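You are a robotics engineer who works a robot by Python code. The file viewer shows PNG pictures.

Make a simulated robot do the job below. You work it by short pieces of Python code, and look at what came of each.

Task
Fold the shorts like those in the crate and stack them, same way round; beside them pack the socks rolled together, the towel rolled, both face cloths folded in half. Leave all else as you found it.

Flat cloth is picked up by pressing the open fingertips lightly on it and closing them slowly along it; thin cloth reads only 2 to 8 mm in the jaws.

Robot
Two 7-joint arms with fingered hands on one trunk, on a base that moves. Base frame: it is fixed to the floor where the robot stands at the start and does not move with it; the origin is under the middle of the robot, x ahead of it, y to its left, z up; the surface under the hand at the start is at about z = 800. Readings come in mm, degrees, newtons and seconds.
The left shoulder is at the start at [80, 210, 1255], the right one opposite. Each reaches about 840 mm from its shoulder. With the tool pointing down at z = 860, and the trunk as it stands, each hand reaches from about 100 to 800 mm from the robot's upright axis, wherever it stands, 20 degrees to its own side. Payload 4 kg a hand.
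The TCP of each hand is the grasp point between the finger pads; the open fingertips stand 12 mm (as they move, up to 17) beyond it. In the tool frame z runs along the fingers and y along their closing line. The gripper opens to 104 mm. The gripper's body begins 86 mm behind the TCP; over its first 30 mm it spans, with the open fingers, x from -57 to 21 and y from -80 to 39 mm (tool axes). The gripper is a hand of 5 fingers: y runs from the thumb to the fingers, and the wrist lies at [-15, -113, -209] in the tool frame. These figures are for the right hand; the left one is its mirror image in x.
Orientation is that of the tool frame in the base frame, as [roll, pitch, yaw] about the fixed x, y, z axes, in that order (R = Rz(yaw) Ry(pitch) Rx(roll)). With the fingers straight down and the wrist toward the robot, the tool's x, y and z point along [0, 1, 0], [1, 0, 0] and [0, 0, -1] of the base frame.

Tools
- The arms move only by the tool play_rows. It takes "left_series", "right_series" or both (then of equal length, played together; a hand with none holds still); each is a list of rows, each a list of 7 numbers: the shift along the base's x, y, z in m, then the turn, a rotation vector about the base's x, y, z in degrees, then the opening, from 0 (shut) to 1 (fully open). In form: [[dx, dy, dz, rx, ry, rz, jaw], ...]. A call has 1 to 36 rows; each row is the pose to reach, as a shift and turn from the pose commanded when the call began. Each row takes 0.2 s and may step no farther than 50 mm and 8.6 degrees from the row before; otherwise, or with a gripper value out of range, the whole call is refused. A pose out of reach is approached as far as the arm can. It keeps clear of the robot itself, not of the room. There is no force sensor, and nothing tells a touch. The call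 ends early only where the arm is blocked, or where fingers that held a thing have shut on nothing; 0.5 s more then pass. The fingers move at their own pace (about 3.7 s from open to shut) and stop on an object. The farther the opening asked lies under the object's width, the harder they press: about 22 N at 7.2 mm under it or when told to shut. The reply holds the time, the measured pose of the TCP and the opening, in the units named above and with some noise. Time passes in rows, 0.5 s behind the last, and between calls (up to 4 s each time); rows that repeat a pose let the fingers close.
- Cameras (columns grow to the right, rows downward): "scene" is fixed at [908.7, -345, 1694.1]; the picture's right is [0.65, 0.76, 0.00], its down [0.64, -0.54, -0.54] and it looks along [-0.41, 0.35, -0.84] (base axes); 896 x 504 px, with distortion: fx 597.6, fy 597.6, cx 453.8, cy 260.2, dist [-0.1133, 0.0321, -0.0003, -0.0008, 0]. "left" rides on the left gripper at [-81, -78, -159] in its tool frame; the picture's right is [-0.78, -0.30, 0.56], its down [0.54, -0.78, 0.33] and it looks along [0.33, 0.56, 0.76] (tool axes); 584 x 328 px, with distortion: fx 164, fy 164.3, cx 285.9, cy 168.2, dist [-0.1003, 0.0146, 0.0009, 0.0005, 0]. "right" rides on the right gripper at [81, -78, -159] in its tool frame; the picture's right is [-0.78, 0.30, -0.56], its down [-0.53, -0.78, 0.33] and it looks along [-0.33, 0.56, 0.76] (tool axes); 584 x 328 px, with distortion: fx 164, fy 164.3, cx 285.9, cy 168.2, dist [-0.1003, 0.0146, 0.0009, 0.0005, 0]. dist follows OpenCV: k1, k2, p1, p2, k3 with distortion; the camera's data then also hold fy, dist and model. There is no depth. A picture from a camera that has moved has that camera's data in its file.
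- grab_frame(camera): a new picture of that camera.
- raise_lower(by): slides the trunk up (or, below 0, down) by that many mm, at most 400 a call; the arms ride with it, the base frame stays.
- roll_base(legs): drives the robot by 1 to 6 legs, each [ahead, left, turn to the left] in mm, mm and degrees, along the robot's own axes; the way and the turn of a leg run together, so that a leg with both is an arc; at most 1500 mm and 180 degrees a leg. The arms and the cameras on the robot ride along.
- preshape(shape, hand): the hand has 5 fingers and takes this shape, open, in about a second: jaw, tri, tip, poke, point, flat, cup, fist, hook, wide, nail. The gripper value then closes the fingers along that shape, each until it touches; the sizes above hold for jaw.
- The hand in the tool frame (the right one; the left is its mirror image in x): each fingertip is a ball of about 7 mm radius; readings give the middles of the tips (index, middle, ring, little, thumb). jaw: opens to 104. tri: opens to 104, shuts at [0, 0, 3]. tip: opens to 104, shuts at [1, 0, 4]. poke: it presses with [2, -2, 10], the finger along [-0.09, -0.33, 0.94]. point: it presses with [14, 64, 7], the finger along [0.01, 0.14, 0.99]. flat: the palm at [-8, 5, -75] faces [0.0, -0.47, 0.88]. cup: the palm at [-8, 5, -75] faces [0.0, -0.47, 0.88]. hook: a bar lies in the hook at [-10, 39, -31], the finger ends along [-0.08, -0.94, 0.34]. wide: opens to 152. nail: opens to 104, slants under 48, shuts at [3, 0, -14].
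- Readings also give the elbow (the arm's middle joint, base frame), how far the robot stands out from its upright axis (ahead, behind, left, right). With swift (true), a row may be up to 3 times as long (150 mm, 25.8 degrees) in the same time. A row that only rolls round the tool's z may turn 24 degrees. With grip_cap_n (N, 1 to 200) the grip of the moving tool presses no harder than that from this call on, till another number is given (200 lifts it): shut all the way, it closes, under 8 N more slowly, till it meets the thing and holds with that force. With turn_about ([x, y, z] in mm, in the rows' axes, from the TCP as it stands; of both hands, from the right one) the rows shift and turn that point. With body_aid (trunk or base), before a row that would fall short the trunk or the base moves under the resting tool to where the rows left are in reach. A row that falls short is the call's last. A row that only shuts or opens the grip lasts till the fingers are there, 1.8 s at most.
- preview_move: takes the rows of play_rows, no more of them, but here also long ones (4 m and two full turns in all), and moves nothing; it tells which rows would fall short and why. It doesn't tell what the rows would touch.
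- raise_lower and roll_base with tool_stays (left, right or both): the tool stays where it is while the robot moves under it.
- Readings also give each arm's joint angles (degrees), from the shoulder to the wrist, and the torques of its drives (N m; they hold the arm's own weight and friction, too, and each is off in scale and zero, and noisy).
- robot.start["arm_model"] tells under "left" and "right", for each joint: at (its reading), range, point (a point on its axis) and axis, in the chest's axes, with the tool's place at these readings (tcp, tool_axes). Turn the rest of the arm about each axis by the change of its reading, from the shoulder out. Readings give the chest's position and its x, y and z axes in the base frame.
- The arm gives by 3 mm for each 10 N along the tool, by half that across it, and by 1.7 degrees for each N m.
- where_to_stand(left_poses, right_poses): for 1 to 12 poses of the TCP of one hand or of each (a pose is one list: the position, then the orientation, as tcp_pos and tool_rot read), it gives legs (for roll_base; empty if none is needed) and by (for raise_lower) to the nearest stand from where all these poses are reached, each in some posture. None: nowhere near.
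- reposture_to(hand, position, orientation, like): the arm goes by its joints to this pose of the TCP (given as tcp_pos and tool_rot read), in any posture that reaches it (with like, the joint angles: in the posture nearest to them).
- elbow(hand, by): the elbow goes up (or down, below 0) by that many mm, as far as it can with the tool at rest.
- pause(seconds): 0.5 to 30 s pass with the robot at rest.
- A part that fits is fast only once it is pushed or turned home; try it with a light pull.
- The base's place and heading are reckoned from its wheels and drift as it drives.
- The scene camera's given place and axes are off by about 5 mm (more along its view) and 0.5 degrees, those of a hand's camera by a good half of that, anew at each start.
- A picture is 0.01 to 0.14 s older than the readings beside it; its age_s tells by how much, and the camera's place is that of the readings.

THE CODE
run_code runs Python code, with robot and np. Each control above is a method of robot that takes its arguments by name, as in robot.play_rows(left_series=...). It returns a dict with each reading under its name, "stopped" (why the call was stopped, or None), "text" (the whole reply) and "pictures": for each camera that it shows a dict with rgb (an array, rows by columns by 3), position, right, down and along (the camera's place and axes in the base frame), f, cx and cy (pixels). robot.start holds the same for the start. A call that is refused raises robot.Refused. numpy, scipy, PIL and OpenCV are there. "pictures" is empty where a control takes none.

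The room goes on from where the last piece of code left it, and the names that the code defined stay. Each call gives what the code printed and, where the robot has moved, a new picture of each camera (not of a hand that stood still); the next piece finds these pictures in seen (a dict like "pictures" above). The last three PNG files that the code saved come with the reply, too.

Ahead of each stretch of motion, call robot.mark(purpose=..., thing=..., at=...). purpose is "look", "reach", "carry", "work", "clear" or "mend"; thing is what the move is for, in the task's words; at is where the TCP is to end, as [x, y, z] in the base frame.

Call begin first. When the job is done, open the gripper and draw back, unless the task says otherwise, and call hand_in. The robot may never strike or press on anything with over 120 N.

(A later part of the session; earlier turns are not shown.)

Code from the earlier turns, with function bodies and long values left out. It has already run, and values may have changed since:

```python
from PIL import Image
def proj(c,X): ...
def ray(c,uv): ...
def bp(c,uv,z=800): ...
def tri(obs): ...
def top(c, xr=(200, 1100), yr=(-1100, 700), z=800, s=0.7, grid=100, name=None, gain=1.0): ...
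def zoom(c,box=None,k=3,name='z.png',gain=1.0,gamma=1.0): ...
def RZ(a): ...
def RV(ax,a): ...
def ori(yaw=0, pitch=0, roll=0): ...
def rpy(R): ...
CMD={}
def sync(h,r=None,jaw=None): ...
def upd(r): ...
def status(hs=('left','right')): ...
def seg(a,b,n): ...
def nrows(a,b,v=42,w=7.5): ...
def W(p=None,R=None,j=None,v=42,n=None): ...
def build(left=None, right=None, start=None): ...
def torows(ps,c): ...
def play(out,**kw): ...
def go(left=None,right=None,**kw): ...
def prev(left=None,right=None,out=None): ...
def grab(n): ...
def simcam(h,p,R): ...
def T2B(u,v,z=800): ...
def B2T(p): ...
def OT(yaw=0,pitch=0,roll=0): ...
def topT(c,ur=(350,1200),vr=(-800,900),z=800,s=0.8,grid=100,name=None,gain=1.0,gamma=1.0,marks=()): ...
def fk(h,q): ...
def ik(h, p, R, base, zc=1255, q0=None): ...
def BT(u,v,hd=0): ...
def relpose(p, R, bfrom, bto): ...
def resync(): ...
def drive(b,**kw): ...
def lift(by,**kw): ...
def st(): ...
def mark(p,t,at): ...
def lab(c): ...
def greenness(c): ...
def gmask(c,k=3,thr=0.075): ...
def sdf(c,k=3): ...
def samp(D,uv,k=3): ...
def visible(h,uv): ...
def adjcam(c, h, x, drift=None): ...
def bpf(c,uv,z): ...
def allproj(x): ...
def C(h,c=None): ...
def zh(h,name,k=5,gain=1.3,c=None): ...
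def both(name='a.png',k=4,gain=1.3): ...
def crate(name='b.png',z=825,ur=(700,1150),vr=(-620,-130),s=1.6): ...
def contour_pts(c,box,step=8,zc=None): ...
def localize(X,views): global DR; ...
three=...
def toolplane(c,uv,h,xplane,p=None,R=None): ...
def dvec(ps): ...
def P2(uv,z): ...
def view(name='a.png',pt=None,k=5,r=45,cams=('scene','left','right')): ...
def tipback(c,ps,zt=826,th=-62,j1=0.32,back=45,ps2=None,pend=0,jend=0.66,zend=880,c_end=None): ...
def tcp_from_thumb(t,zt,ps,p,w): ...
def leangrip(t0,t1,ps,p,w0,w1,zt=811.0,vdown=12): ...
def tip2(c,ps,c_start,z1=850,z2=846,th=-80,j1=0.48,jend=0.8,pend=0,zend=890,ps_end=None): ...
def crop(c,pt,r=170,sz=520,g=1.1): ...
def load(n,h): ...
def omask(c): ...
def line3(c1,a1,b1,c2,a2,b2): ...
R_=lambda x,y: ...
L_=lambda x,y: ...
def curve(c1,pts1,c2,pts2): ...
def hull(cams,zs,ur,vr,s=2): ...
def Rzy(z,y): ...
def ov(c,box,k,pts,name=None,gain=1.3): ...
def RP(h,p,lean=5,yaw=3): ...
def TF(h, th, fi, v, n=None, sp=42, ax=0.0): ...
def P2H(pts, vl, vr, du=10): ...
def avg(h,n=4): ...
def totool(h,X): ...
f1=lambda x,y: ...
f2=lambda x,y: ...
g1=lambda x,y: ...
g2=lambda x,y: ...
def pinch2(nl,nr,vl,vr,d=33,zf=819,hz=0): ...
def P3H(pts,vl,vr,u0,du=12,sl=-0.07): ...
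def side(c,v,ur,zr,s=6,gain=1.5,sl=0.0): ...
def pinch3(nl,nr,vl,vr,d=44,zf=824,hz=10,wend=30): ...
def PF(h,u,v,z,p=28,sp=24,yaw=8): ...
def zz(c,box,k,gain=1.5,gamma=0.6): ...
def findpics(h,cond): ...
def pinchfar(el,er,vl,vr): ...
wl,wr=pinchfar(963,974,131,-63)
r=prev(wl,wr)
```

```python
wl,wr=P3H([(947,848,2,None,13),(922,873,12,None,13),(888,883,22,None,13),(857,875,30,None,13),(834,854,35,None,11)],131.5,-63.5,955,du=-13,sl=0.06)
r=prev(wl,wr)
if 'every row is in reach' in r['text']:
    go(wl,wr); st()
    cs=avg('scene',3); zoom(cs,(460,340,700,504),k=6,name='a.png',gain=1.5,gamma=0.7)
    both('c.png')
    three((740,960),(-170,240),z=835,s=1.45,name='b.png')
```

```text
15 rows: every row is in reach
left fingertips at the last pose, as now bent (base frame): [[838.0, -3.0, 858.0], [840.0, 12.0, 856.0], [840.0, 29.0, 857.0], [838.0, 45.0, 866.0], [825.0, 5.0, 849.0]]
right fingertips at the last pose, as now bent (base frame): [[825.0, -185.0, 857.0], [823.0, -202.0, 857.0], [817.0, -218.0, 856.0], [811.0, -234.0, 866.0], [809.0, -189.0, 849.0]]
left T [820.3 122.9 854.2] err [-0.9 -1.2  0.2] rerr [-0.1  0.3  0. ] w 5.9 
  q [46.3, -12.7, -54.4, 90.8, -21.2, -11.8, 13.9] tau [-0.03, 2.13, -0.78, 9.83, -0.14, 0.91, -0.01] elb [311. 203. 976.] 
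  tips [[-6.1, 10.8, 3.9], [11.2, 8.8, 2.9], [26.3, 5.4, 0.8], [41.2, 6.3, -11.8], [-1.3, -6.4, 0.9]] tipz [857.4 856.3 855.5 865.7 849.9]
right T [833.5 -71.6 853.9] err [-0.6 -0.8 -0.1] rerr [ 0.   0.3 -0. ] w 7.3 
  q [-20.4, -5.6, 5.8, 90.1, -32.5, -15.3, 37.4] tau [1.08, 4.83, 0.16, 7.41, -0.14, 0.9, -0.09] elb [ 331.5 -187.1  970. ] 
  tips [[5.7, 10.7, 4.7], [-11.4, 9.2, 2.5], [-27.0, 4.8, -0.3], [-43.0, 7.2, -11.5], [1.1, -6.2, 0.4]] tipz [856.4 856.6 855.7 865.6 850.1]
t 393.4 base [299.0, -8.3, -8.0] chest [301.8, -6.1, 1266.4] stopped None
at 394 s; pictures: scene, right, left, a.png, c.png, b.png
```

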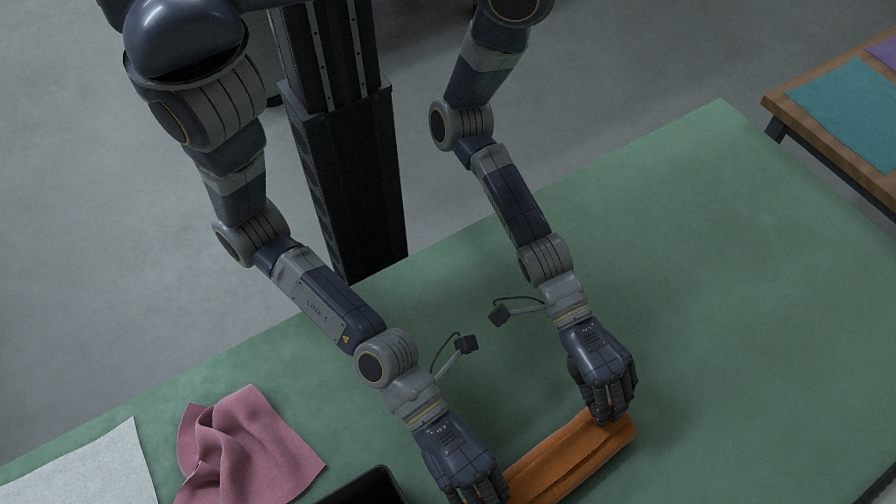

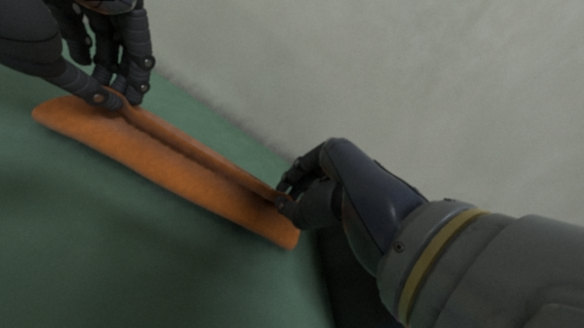

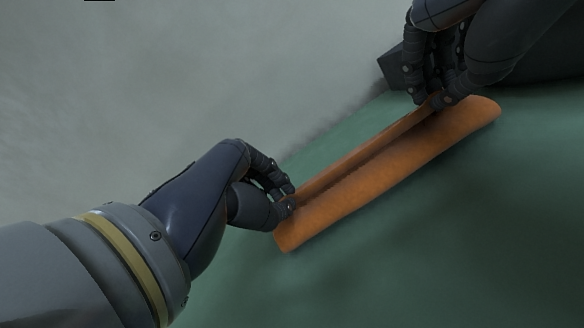

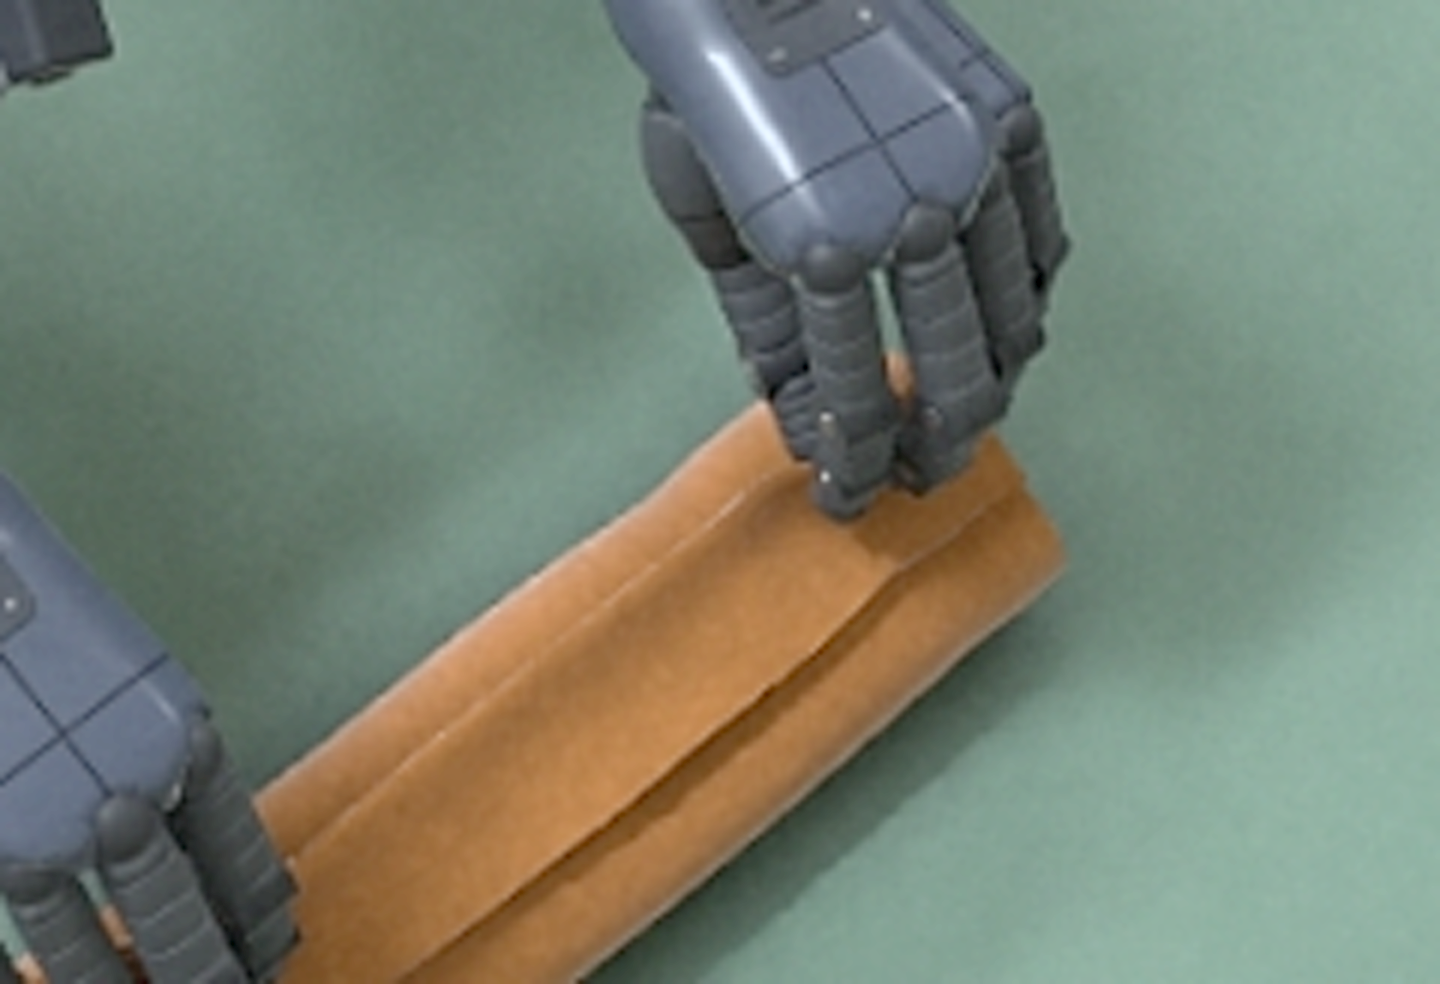

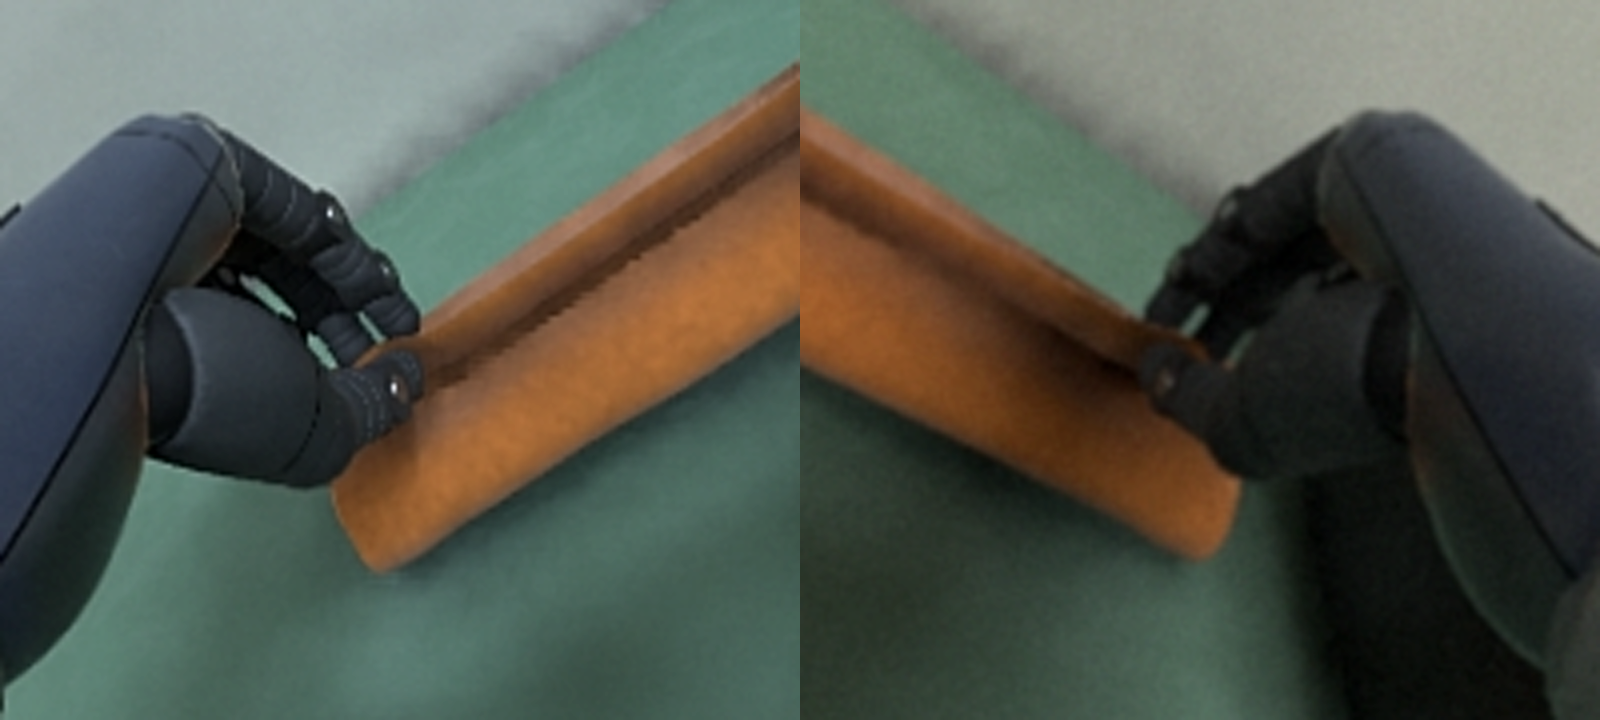

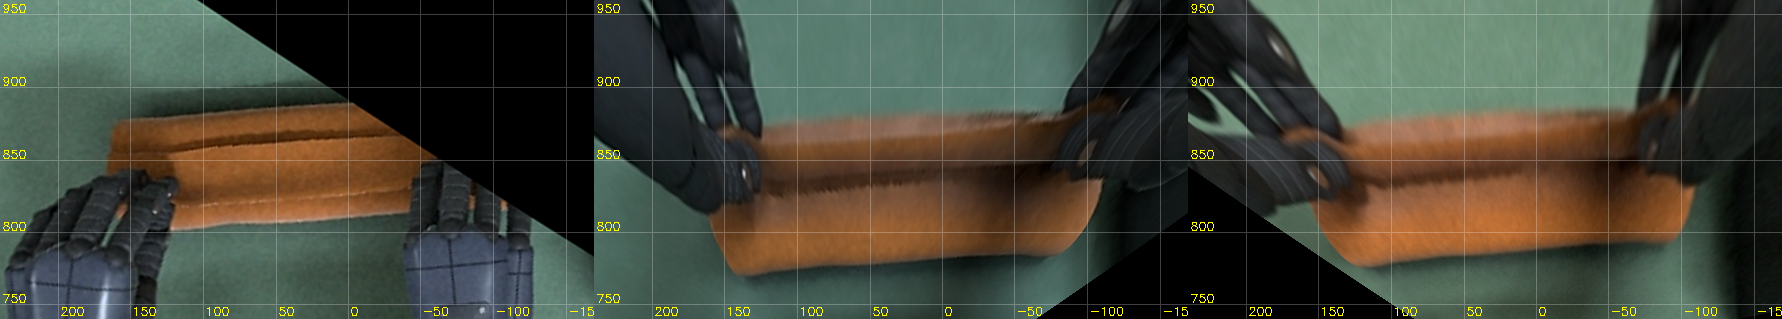

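```python
def rake(h,du,v):
    F=lambda u,z,dv=0,sp=12,n=None,dz=0: TF(h,(u+du-50,z+dz),(u+du,z),v+dv,sp=sp,n=n)
    return [W(T2B(829+du,v,855),j=0.25,n=4),F(859,856,1,dz=-4),F(857,850,1,sp=5),F(826,847.5,-1,sp=9),F(803,839,-3,sp=9),F(790,826,-4,sp=8,dz=4),F(775,850,-4,sp=14,dz=4)]
wl=rake('left',-13,124); wr=rake('right',0,-71)
wl.append(W(T2B(770,150,900),RP('left',8),0.5,v=22)); wr.append(W(T2B(790,-50,900),RP('right',8),0.7,v=22))
r=prev(wl,wr)
if 'every row is in reach' in r['text']:
    go(wl,wr); st()
    cs=avg('scene',3); zoom(cs,(460,340,700,504),k=6,name='a.png',gain=1.5,gamma=0.7)
    both('c.png')
    three((720,940),(-170,240),z=825,s=1.45,name='b.png')
```

```text
26 rows: every row is in reach
left fingertips at the last pose, as now bent (base frame): [[792.0, 28.0, 899.0], [794.0, 45.0, 898.0], [794.0, 62.0, 899.0], [796.0, 78.0, 910.0], [777.0, 37.0, 899.0]]
right fingertips at the last pose, as now bent (base frame): [[785.0, -159.0, 898.0], [782.0, -175.0, 898.0], [777.0, -191.0, 899.0], [776.0, -208.0, 910.0], [768.0, -162.0, 899.0]]
left T [769.9 148.4 900.5] err [-0.3 -1.6  0.5] rerr [ 0.2 -0.   0.3] w 51.5 
  q [46.8, 2.3, -62.2, 109.5, -4.4, -65.7, 14.6] tau [-0.29, 4.47, 0.2, 8.25, -0.22, 0.86, 0.02] elb [365.1 261.4 967. ] 
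  tips [[-5.9, 32.1, 4.3], [11.1, 33.2, 4.4], [28.0, 32.7, 0.2], [43.1, 35.0, -12.1], [-0.6, -34.3, 2.9]] tipz [901.2 899.9 902.7 914.1 892.9]
right T [788.8 -50.6 900.7] err [-1.3 -0.4  0.7] rerr [ 0.3 -0.1 -0.1] w 72.6 
  q [-24.8, 5.3, 8.6, 105.3, -7.0, -65.5, 14.8] tau [0.79, 5.9, -0.55, 6.49, -0.09, 1.02, -0.03] elb [ 384.  -166.3  967. ] 
  tips [[5.9, 43.4, 3.5], [-10.3, 44.2, 3.8], [-27.9, 43.7, 1.3], [-42.9, 44.2, -13.3], [0.1, -45.7, 3.8]] tipz [903.8 902.3 903.2 916.4 890.5]
t 400.6 base [299.0, -8.3, -8.0] chest [301.8, -6.0, 1267.0] stopped None
at 401 s; pictures: scene, right, left, a.png, c.png, b.png
```

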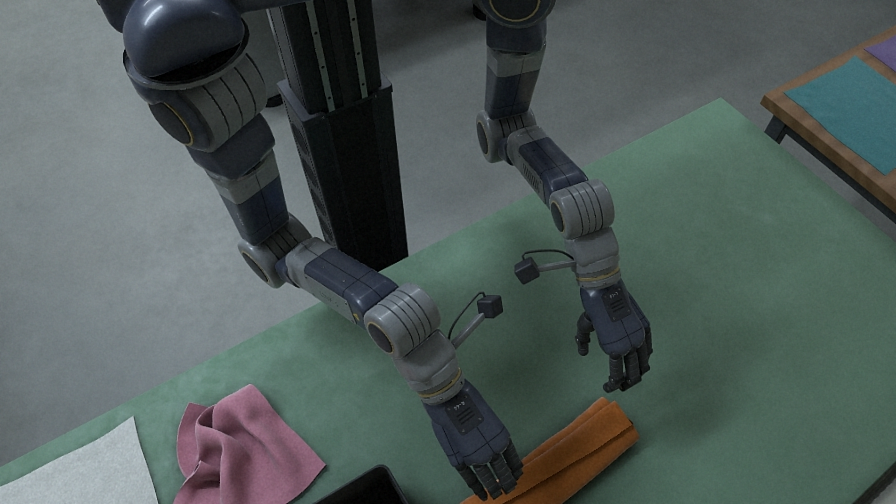

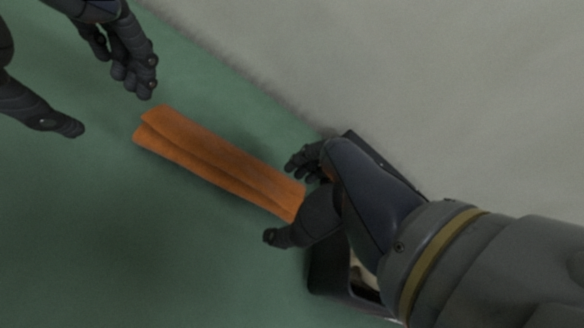

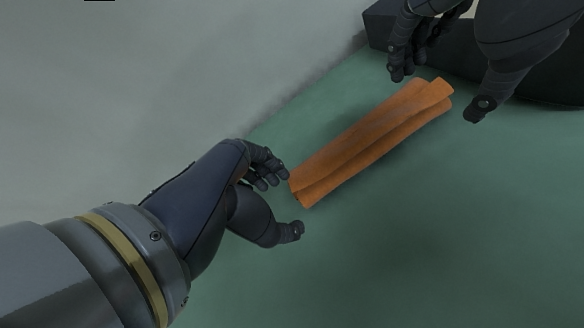

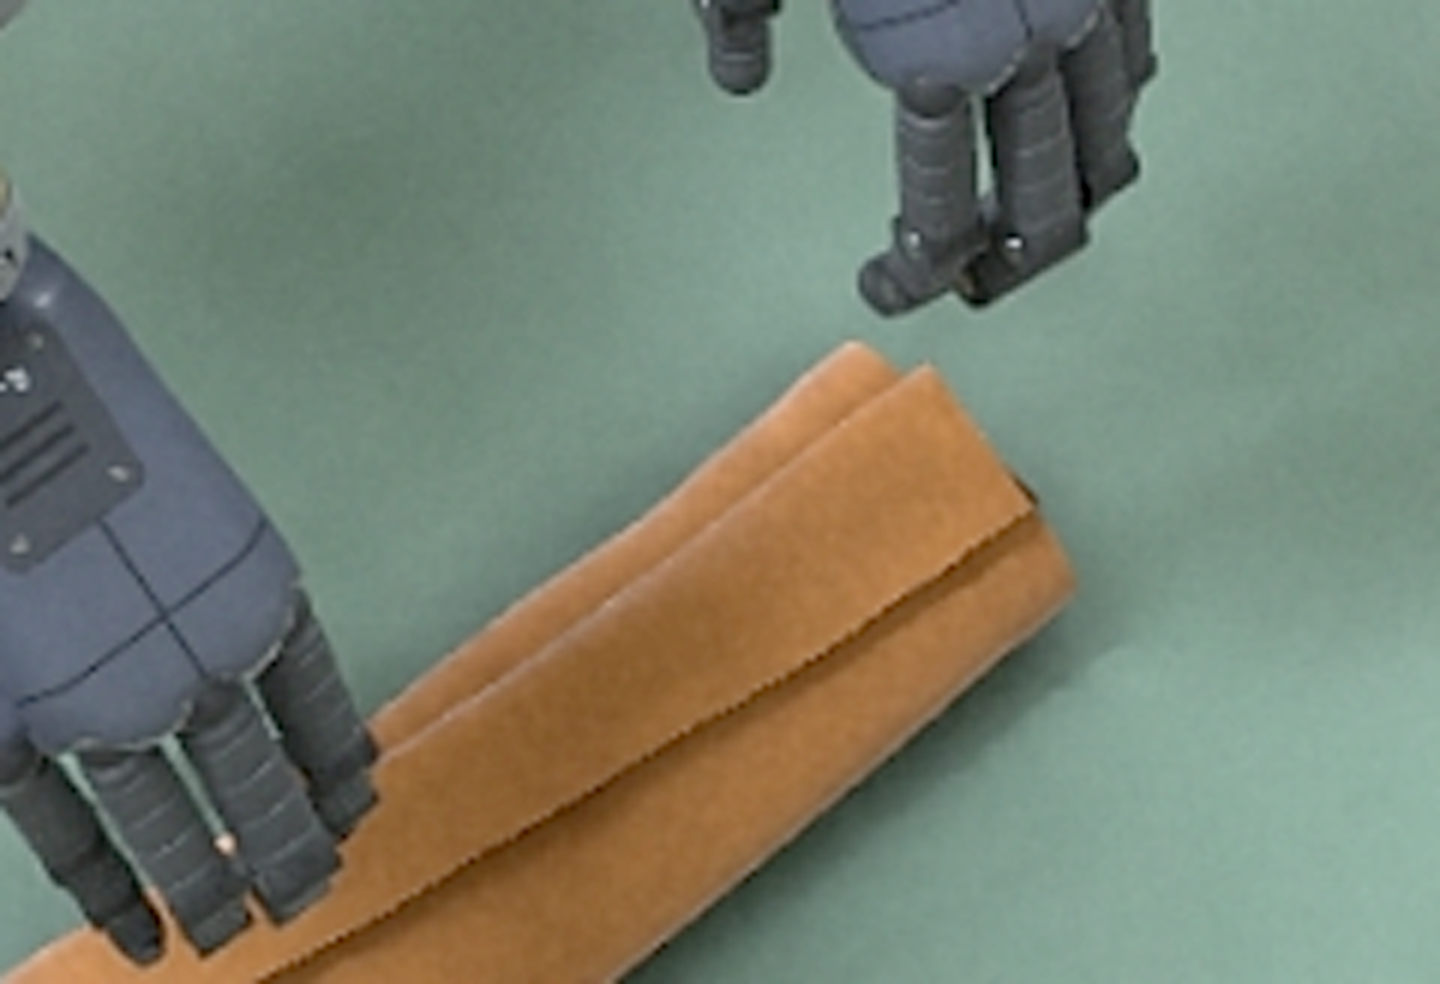

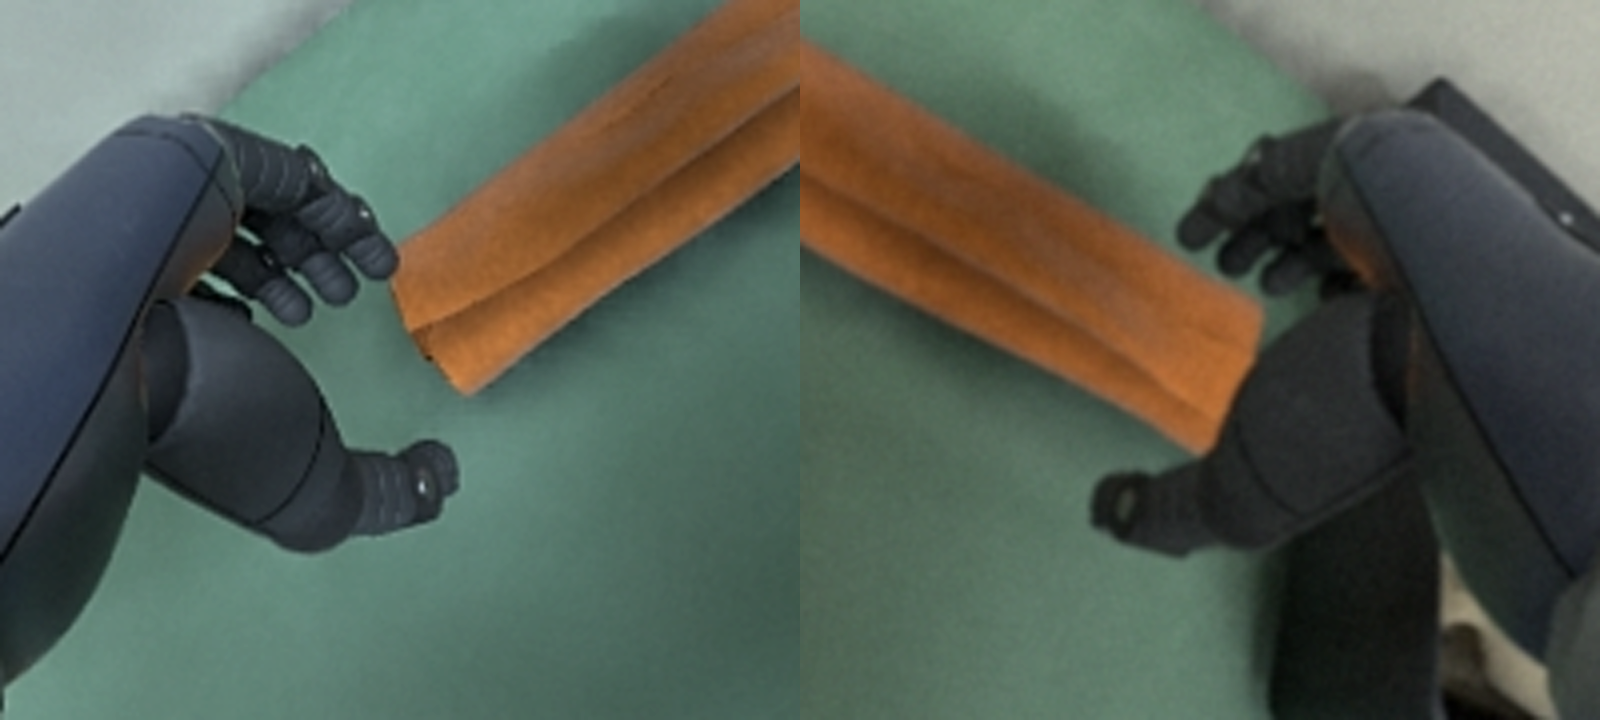

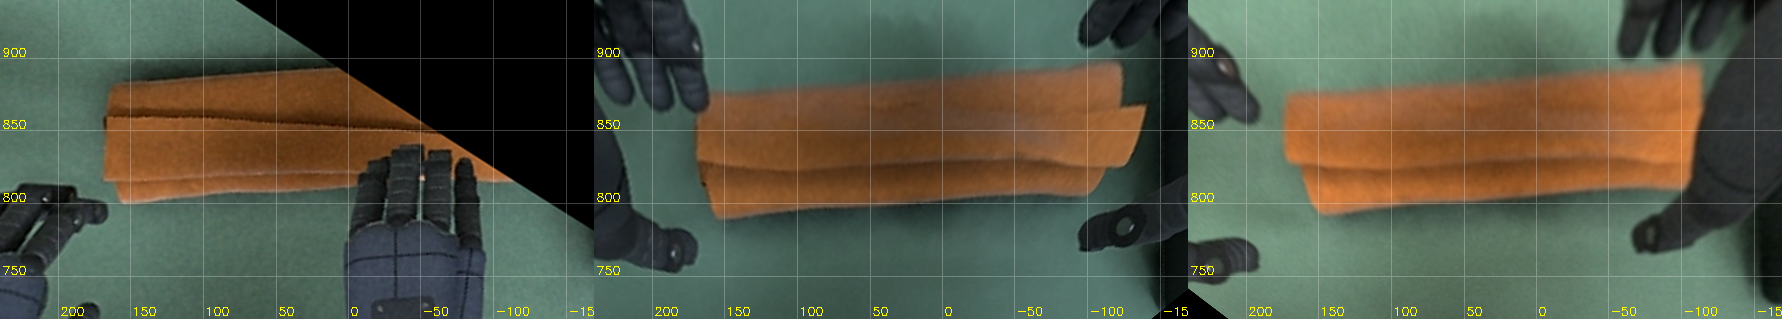

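```python
cs=avg('scene',5); cl=avg('left',5); cr=avg('right',5)
Image.fromarray(np.vstack([np.hstack([zz(cl,(385,55,475,135),9,1.2,0.7),zz(cr,(115,85,205,165),9,1.5,0.7)]),np.hstack([zz(cl,(265,145,355,225),9,1.2,0.7),zz(cs,(570,380,660,460),9,1.5,0.7)])])).save('a.png')
```

```text
at 401 s; pictures: a.png
```

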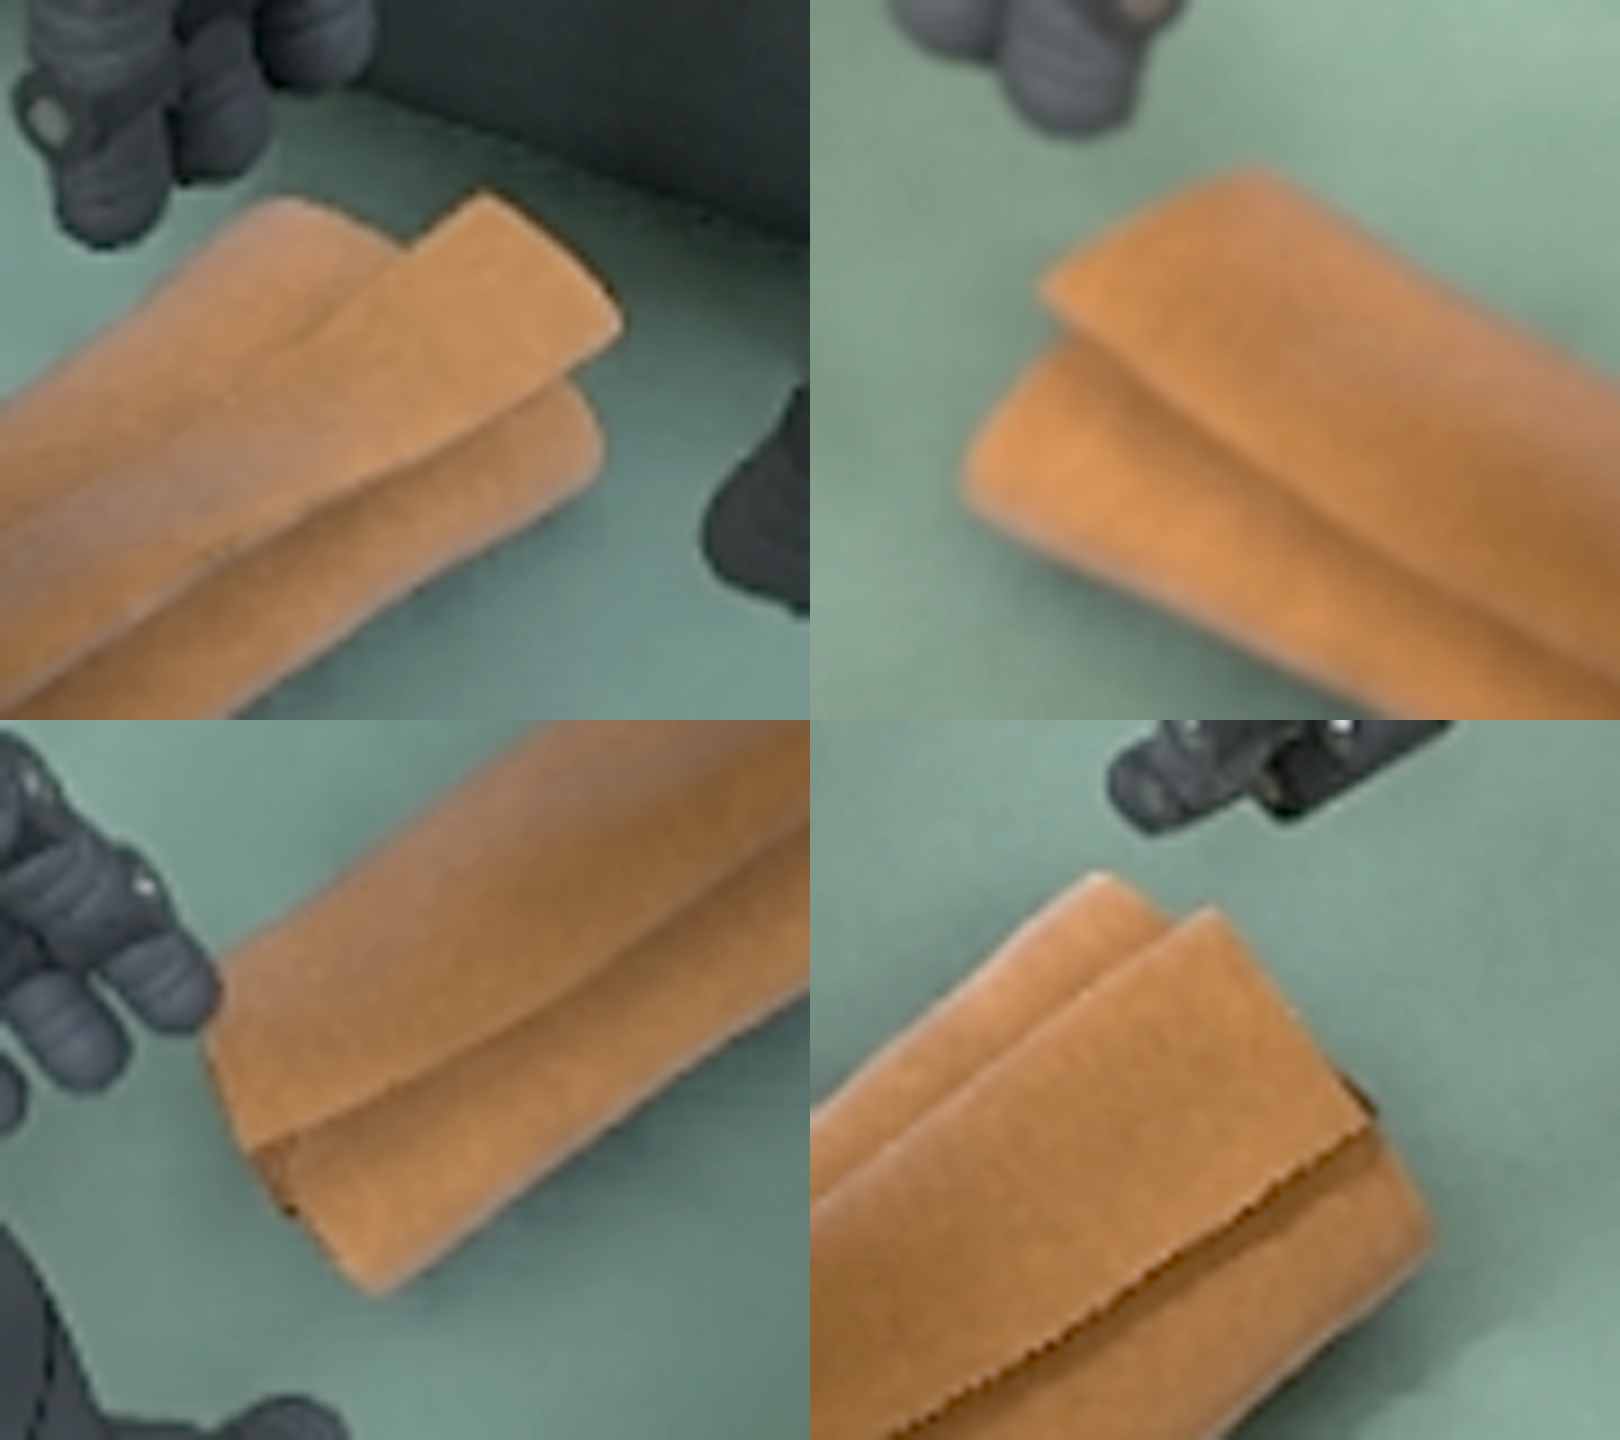

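```python
pA=lambda x,y:(385+(x+.5)/9-.5,55+(y+.5)/9-.5); pB=lambda x,y:(115+(x-810+.5)/9-.5,85+(y+.5)/9-.5); pC=lambda x,y:(265+(x+.5)/9-.5,145+(y-720+.5)/9-.5); pD=lambda x,y:(570+(x-810+.5)/9-.5,380+(y-720+.5)/9-.5)
for n,obs in [('hem nose L',[(cr,pB(1036,290)),(cl,pC(248,1155)),(cs,pD(1212,905))]),('near L',[(cr,pB(962,485)),(cl,pC(375,1298)),(cs,pD(1100,870))]),('flap corner L',[(cl,pC(205,1040)),(cs,pD(1372,1122))])]:
    X,e=tri(obs); print(n,B2T(X),e)
for n,p in [('flap corner R',pA(487,190)),('hem nose R',pA(625,325)),('near R',pA(603,460)),('far R',pA(280,200))]:
    print(n,[B2T(bp(cl,p,z))[0] for z in (820,835,845,850)])
Image.fromarray(np.hstack([side(cl,-113,(790,910),(790,870),s=5,gain=1.2,sl=0.08),side(cr,162,(780,900),(790,870),s=5,sl=0.08)])).save('b.png')
```

```text
hem nose L [818.7 162.  839.9] [1.6, 1.1, 0.7]
near L [798.5 160.5 811.2] [2.3, 1.9, 1.6]
flap corner L [860.1 168.3 823.8] [0.9, 0.9]
flap corner R [array([ 871.9, -146.2,  820. ]), array([ 858.7, -131.1,  835. ]), array([ 850. , -121.1,  845. ]), array([ 845.5, -116.2,  850. ])]
hem nose R [array([ 829.7, -131. ,  820. ]), array([ 819.3, -117. ,  835. ]), array([ 812.4, -107.7,  845. ]), array([ 808.8, -102.9,  850. ])]
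near R [array([ 810.1, -106.4,  820. ]), array([801., -94., 835.]), array([794.9, -85.6, 845. ]), array([791.8, -81.6, 850. ])]
far R [array([ 900.1, -126.4,  820. ]), array([ 885. , -112.7,  835. ]), array([ 875.1, -103.6,  845. ]), array([870.1, -98.9, 850. ])]
at 401 s; pictures: b.png
```

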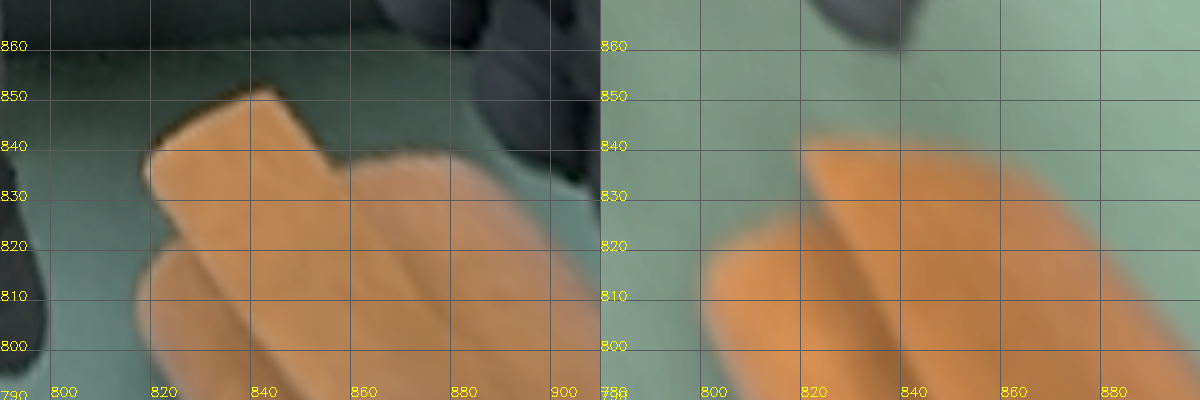

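```python
F=lambda u,z,v,sp=12,n=None,dz=2: TF('right',(u-52,z+dz),(u,z),v,sp=sp,n=n)
wr=[F(866,872,-82,sp=20,dz=0),F(866,845,-83,sp=10),F(838,842,-84,sp=8),F(812,840,-84,sp=8),F(815,843,-30,sp=14),F(814,845,60,sp=16),F(812,845,150,sp=16),W(T2B(800,120,895),RP('right',4),0.7,v=20)]
wl=[W(T2B(740,215,925),RP('left',10),v=42),W(T2B(715,270,945),v=42),W(T2B(695,320,955),v=42),W(T2B(680,365,960),v=42),W(T2B(670,400,960),RP('left',5),v=42),W(v=42),W(v=42),W(v=42)]
r=prev(wl,wr)
if 'every row is in reach' in r['text']:
    go(wl,wr); st()
    cs=avg('scene',3); zoom(cs,(440,340,680,504),k=6,name='a.png',gain=1.5,gamma=0.7)
    three((720,940),(-170,240),z=825,s=1.45,name='b.png')
```

```text
34 rows: every row is in reach
left fingertips at the last pose, as now bent (base frame): [[752.0, 286.0, 960.0], [755.0, 302.0, 959.0], [758.0, 319.0, 961.0], [762.0, 335.0, 972.0], [687.0, 305.0, 955.0]]
right fingertips at the last pose, as now bent (base frame): [[852.0, 5.0, 895.0], [851.0, -12.0, 893.0], [850.0, -29.0, 895.0], [848.0, -45.0, 908.0], [764.0, 7.0, 889.0]]
left T [669.5 399.3 960.4] err [-0.6 -0.6  0.4] rerr [ 0.  -0.1  0.1] w 51.5 
  q [72.8, 7.6, -25.2, 118.7, 37.3, -96.2, -34.6] tau [-0.14, 6.06, 0.56, 6.78, 0.59, 0.59, -0.01] elb [374.8 270.9 967. ] 
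  tips [[-5.9, 32.1, 4.3], [11.1, 33.2, 4.4], [28.0, 32.7, 0.2], [43.1, 35.0, -12.1], [-0.6, -34.3, 2.9]] tipz [959.5 958.1 960.8 972.  954.5]
right T [799.2 119.9 895.3] err [-0.8  0.   0.3] rerr [-0.2  0.2  0.1] w 72.6 
  q [-41.1, 24.8, 0.9, 82.8, -21.6, -72.1, 38.7] tau [0.77, 10.15, -0.69, 6.23, -0.47, 0.85, 0.0] elb [ 458.4 -100.9  986. ] 
  tips [[5.9, 43.4, 3.5], [-11.3, 43.9, 4.1], [-27.9, 43.7, 1.3], [-42.5, 44.5, -13.2], [0.7, -44.1, 3.9]] tipz [895.2 893.2 894.7 908.  888.6]
t 408.3 base [299.0, -8.3, -8.0] chest [302.0, -4.8, 1266.6] stopped None
at 408 s; pictures: scene, right, left, a.png, b.png
```

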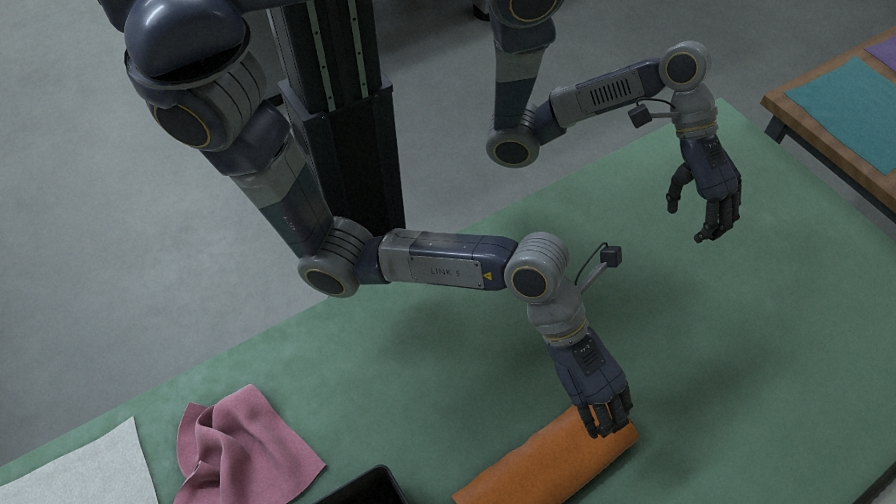

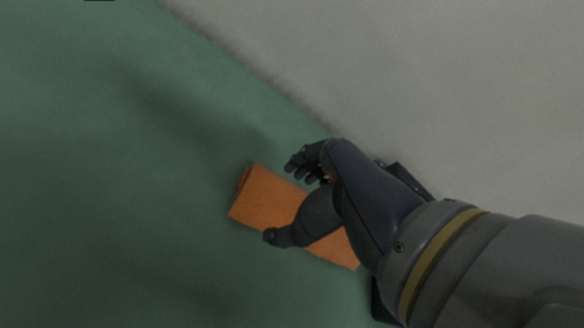

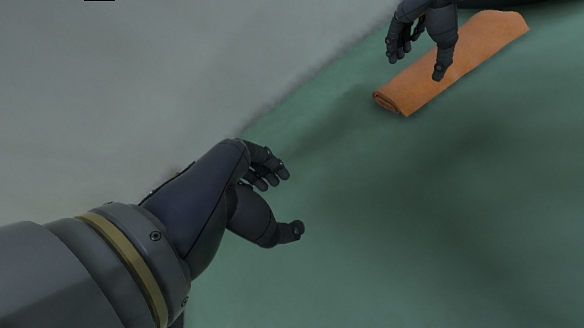

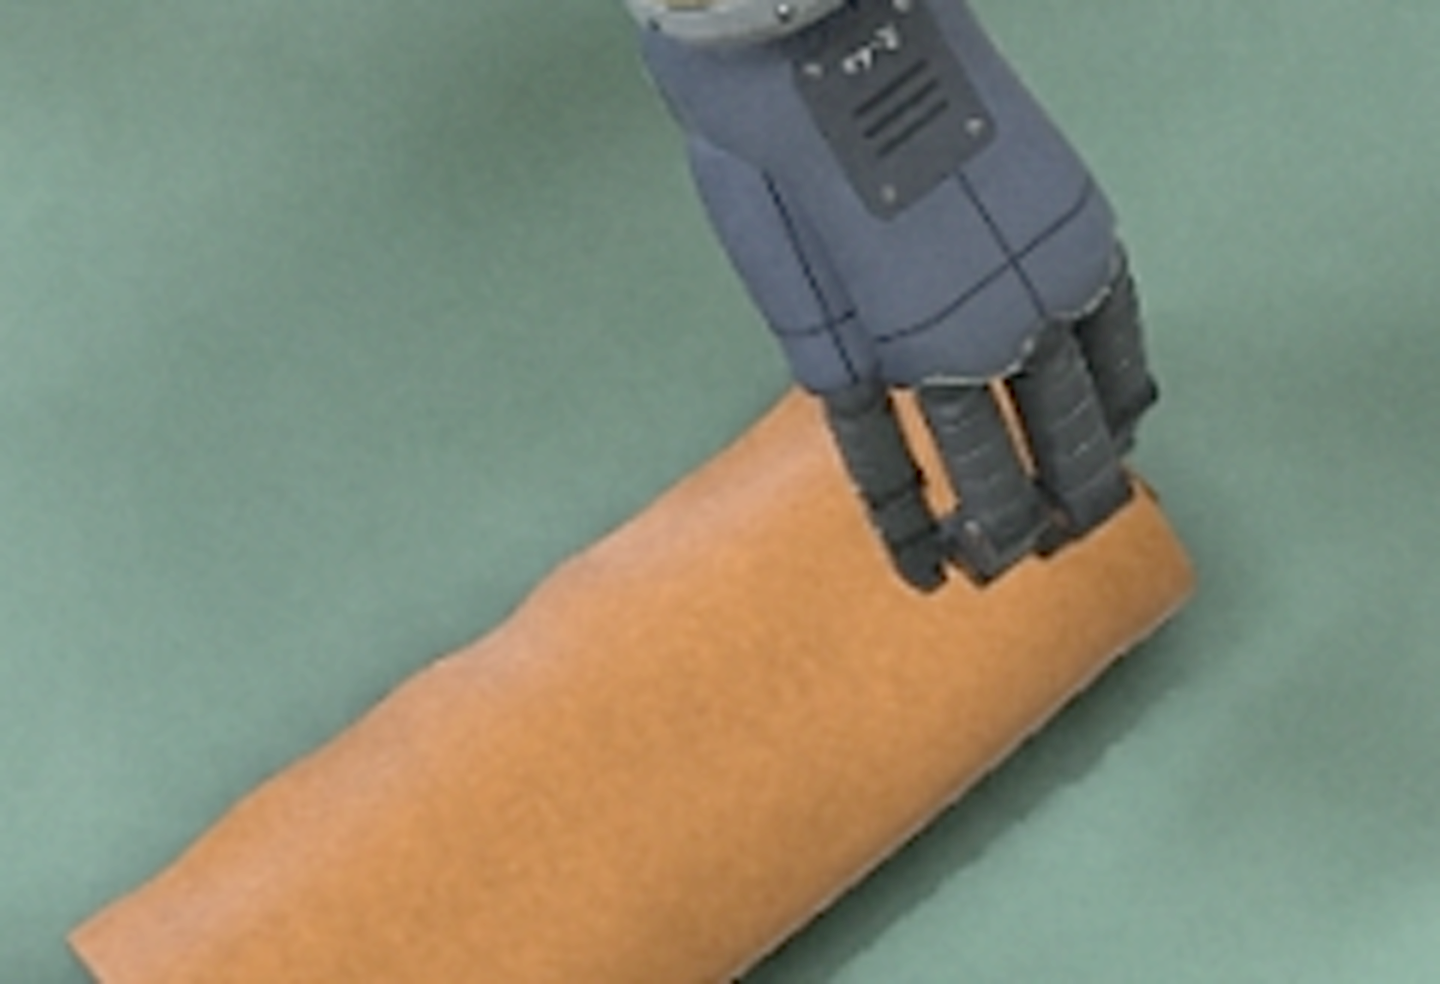

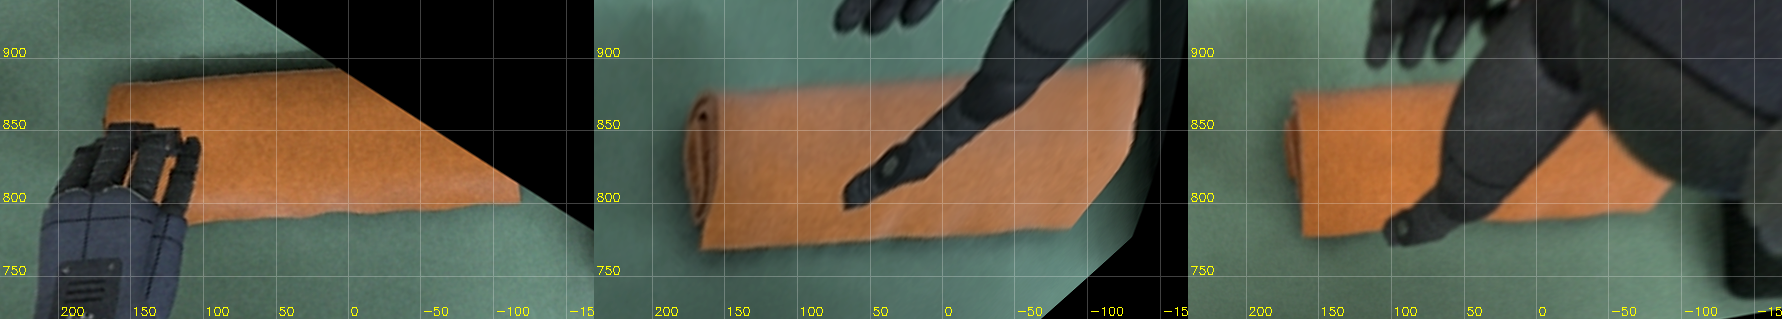

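```python
cl=avg('left',8); cr=avg('right',4)
Image.fromarray(np.hstack([zz(cl,(360,70,430,130),12,1.3,0.7),side(cl,163,(770,900),(790,860),s=6,gain=1.3,sl=0.08)[:720] if False else np.vstack([side(cl,163,(770,900),(790,850),s=6,gain=1.3,sl=0.08),side(cr,163,(770,900),(790,850),s=6,gain=1.5,sl=0.08)])])).save('a.png')
b=BT(317,-325,0)
for zc in (1267,1215):
  for (u,v,z,ps,p) in [(900,-700,830,90,0),(900,-700,835,90,-30),(900,-690,840,90,-50),(880,-700,830,90,-20),(900,-700,960,90,0)]:
    print(zc,u,v,z,ps,p,ik('right',T2B(u,v,z),OT(ps,p),b,zc,[10,50,-45,70,10,-60,100]))
```

```text
1267 900 -700 830 90 0 (array([  29.,   68.,  -40.,    2.,   72.,  -84., -125.]), 19.8, array([ 627.1, -676.7, 1140.3]), array([ 887. , -797.6, 1049.5]))
1267 900 -700 835 90 -30 (array([ 28.,  64., -59.,  25.,  59., -79., -98.]), 0.0, array([ 619.4, -674.5, 1125. ]), array([ 914.9, -693.8, 1073. ]))
1267 900 -690 840 90 -50 (array([ 24.,  62., -71.,  33.,  46., -79., -79.]), 0.0, array([ 625.8, -659.5, 1121.3]), array([ 915. , -602.7, 1061.5]))
1267 880 -700 830 90 -20 (array([  34.,   62.,  -59.,   26.,   68.,  -81., -104.]), 0.0, array([ 602. , -693.4, 1118.6]), array([ 894.9, -735.2, 1065.4]))
1267 900 -700 960 90 0 (array([  29.,   79.,  -25.,    4.,   58., -100., -117.]), 0.0, array([ 645.1, -682.7, 1191.9]), array([ 914.9, -813.5, 1169.2]))
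1215 900 -700 830 90 0 (array([  29.,   72.,  -31.,    2.,   63.,  -90., -122.]), 9.9, array([ 636.2, -678.3, 1108.8]), array([ 900.7, -805.9, 1044. ]))
1215 900 -700 835 90 -30 (array([ 33.,  69., -70.,  34.,  69., -83., -93.]), 0.0, array([ 615.6, -702.4, 1099.7]), array([ 915. , -693.8, 1073. ]))
1215 900 -690 840 90 -50 (array([ 29.,  69., -80.,  42.,  56., -84., -76.]), 0.0, array([ 629. , -685.8, 1103.5]), array([ 915. , -602.7, 1061.5]))
1215 880 -700 830 90 -20 (array([ 39.,  67., -69.,  35.,  77., -85., -98.]), 0.0, array([ 595.8, -720.7, 1092.1]), array([ 895. , -735.2, 1065.4]))
1215 900 -700 960 90 0 (array([  33.,   81.,  -50.,   12.,   84., -104., -109.]), 0.0, array([ 633.8, -707.4, 1158.2]), array([ 914.9, -813.6, 1169.2]))
at 408 s; pictures: a.png
```

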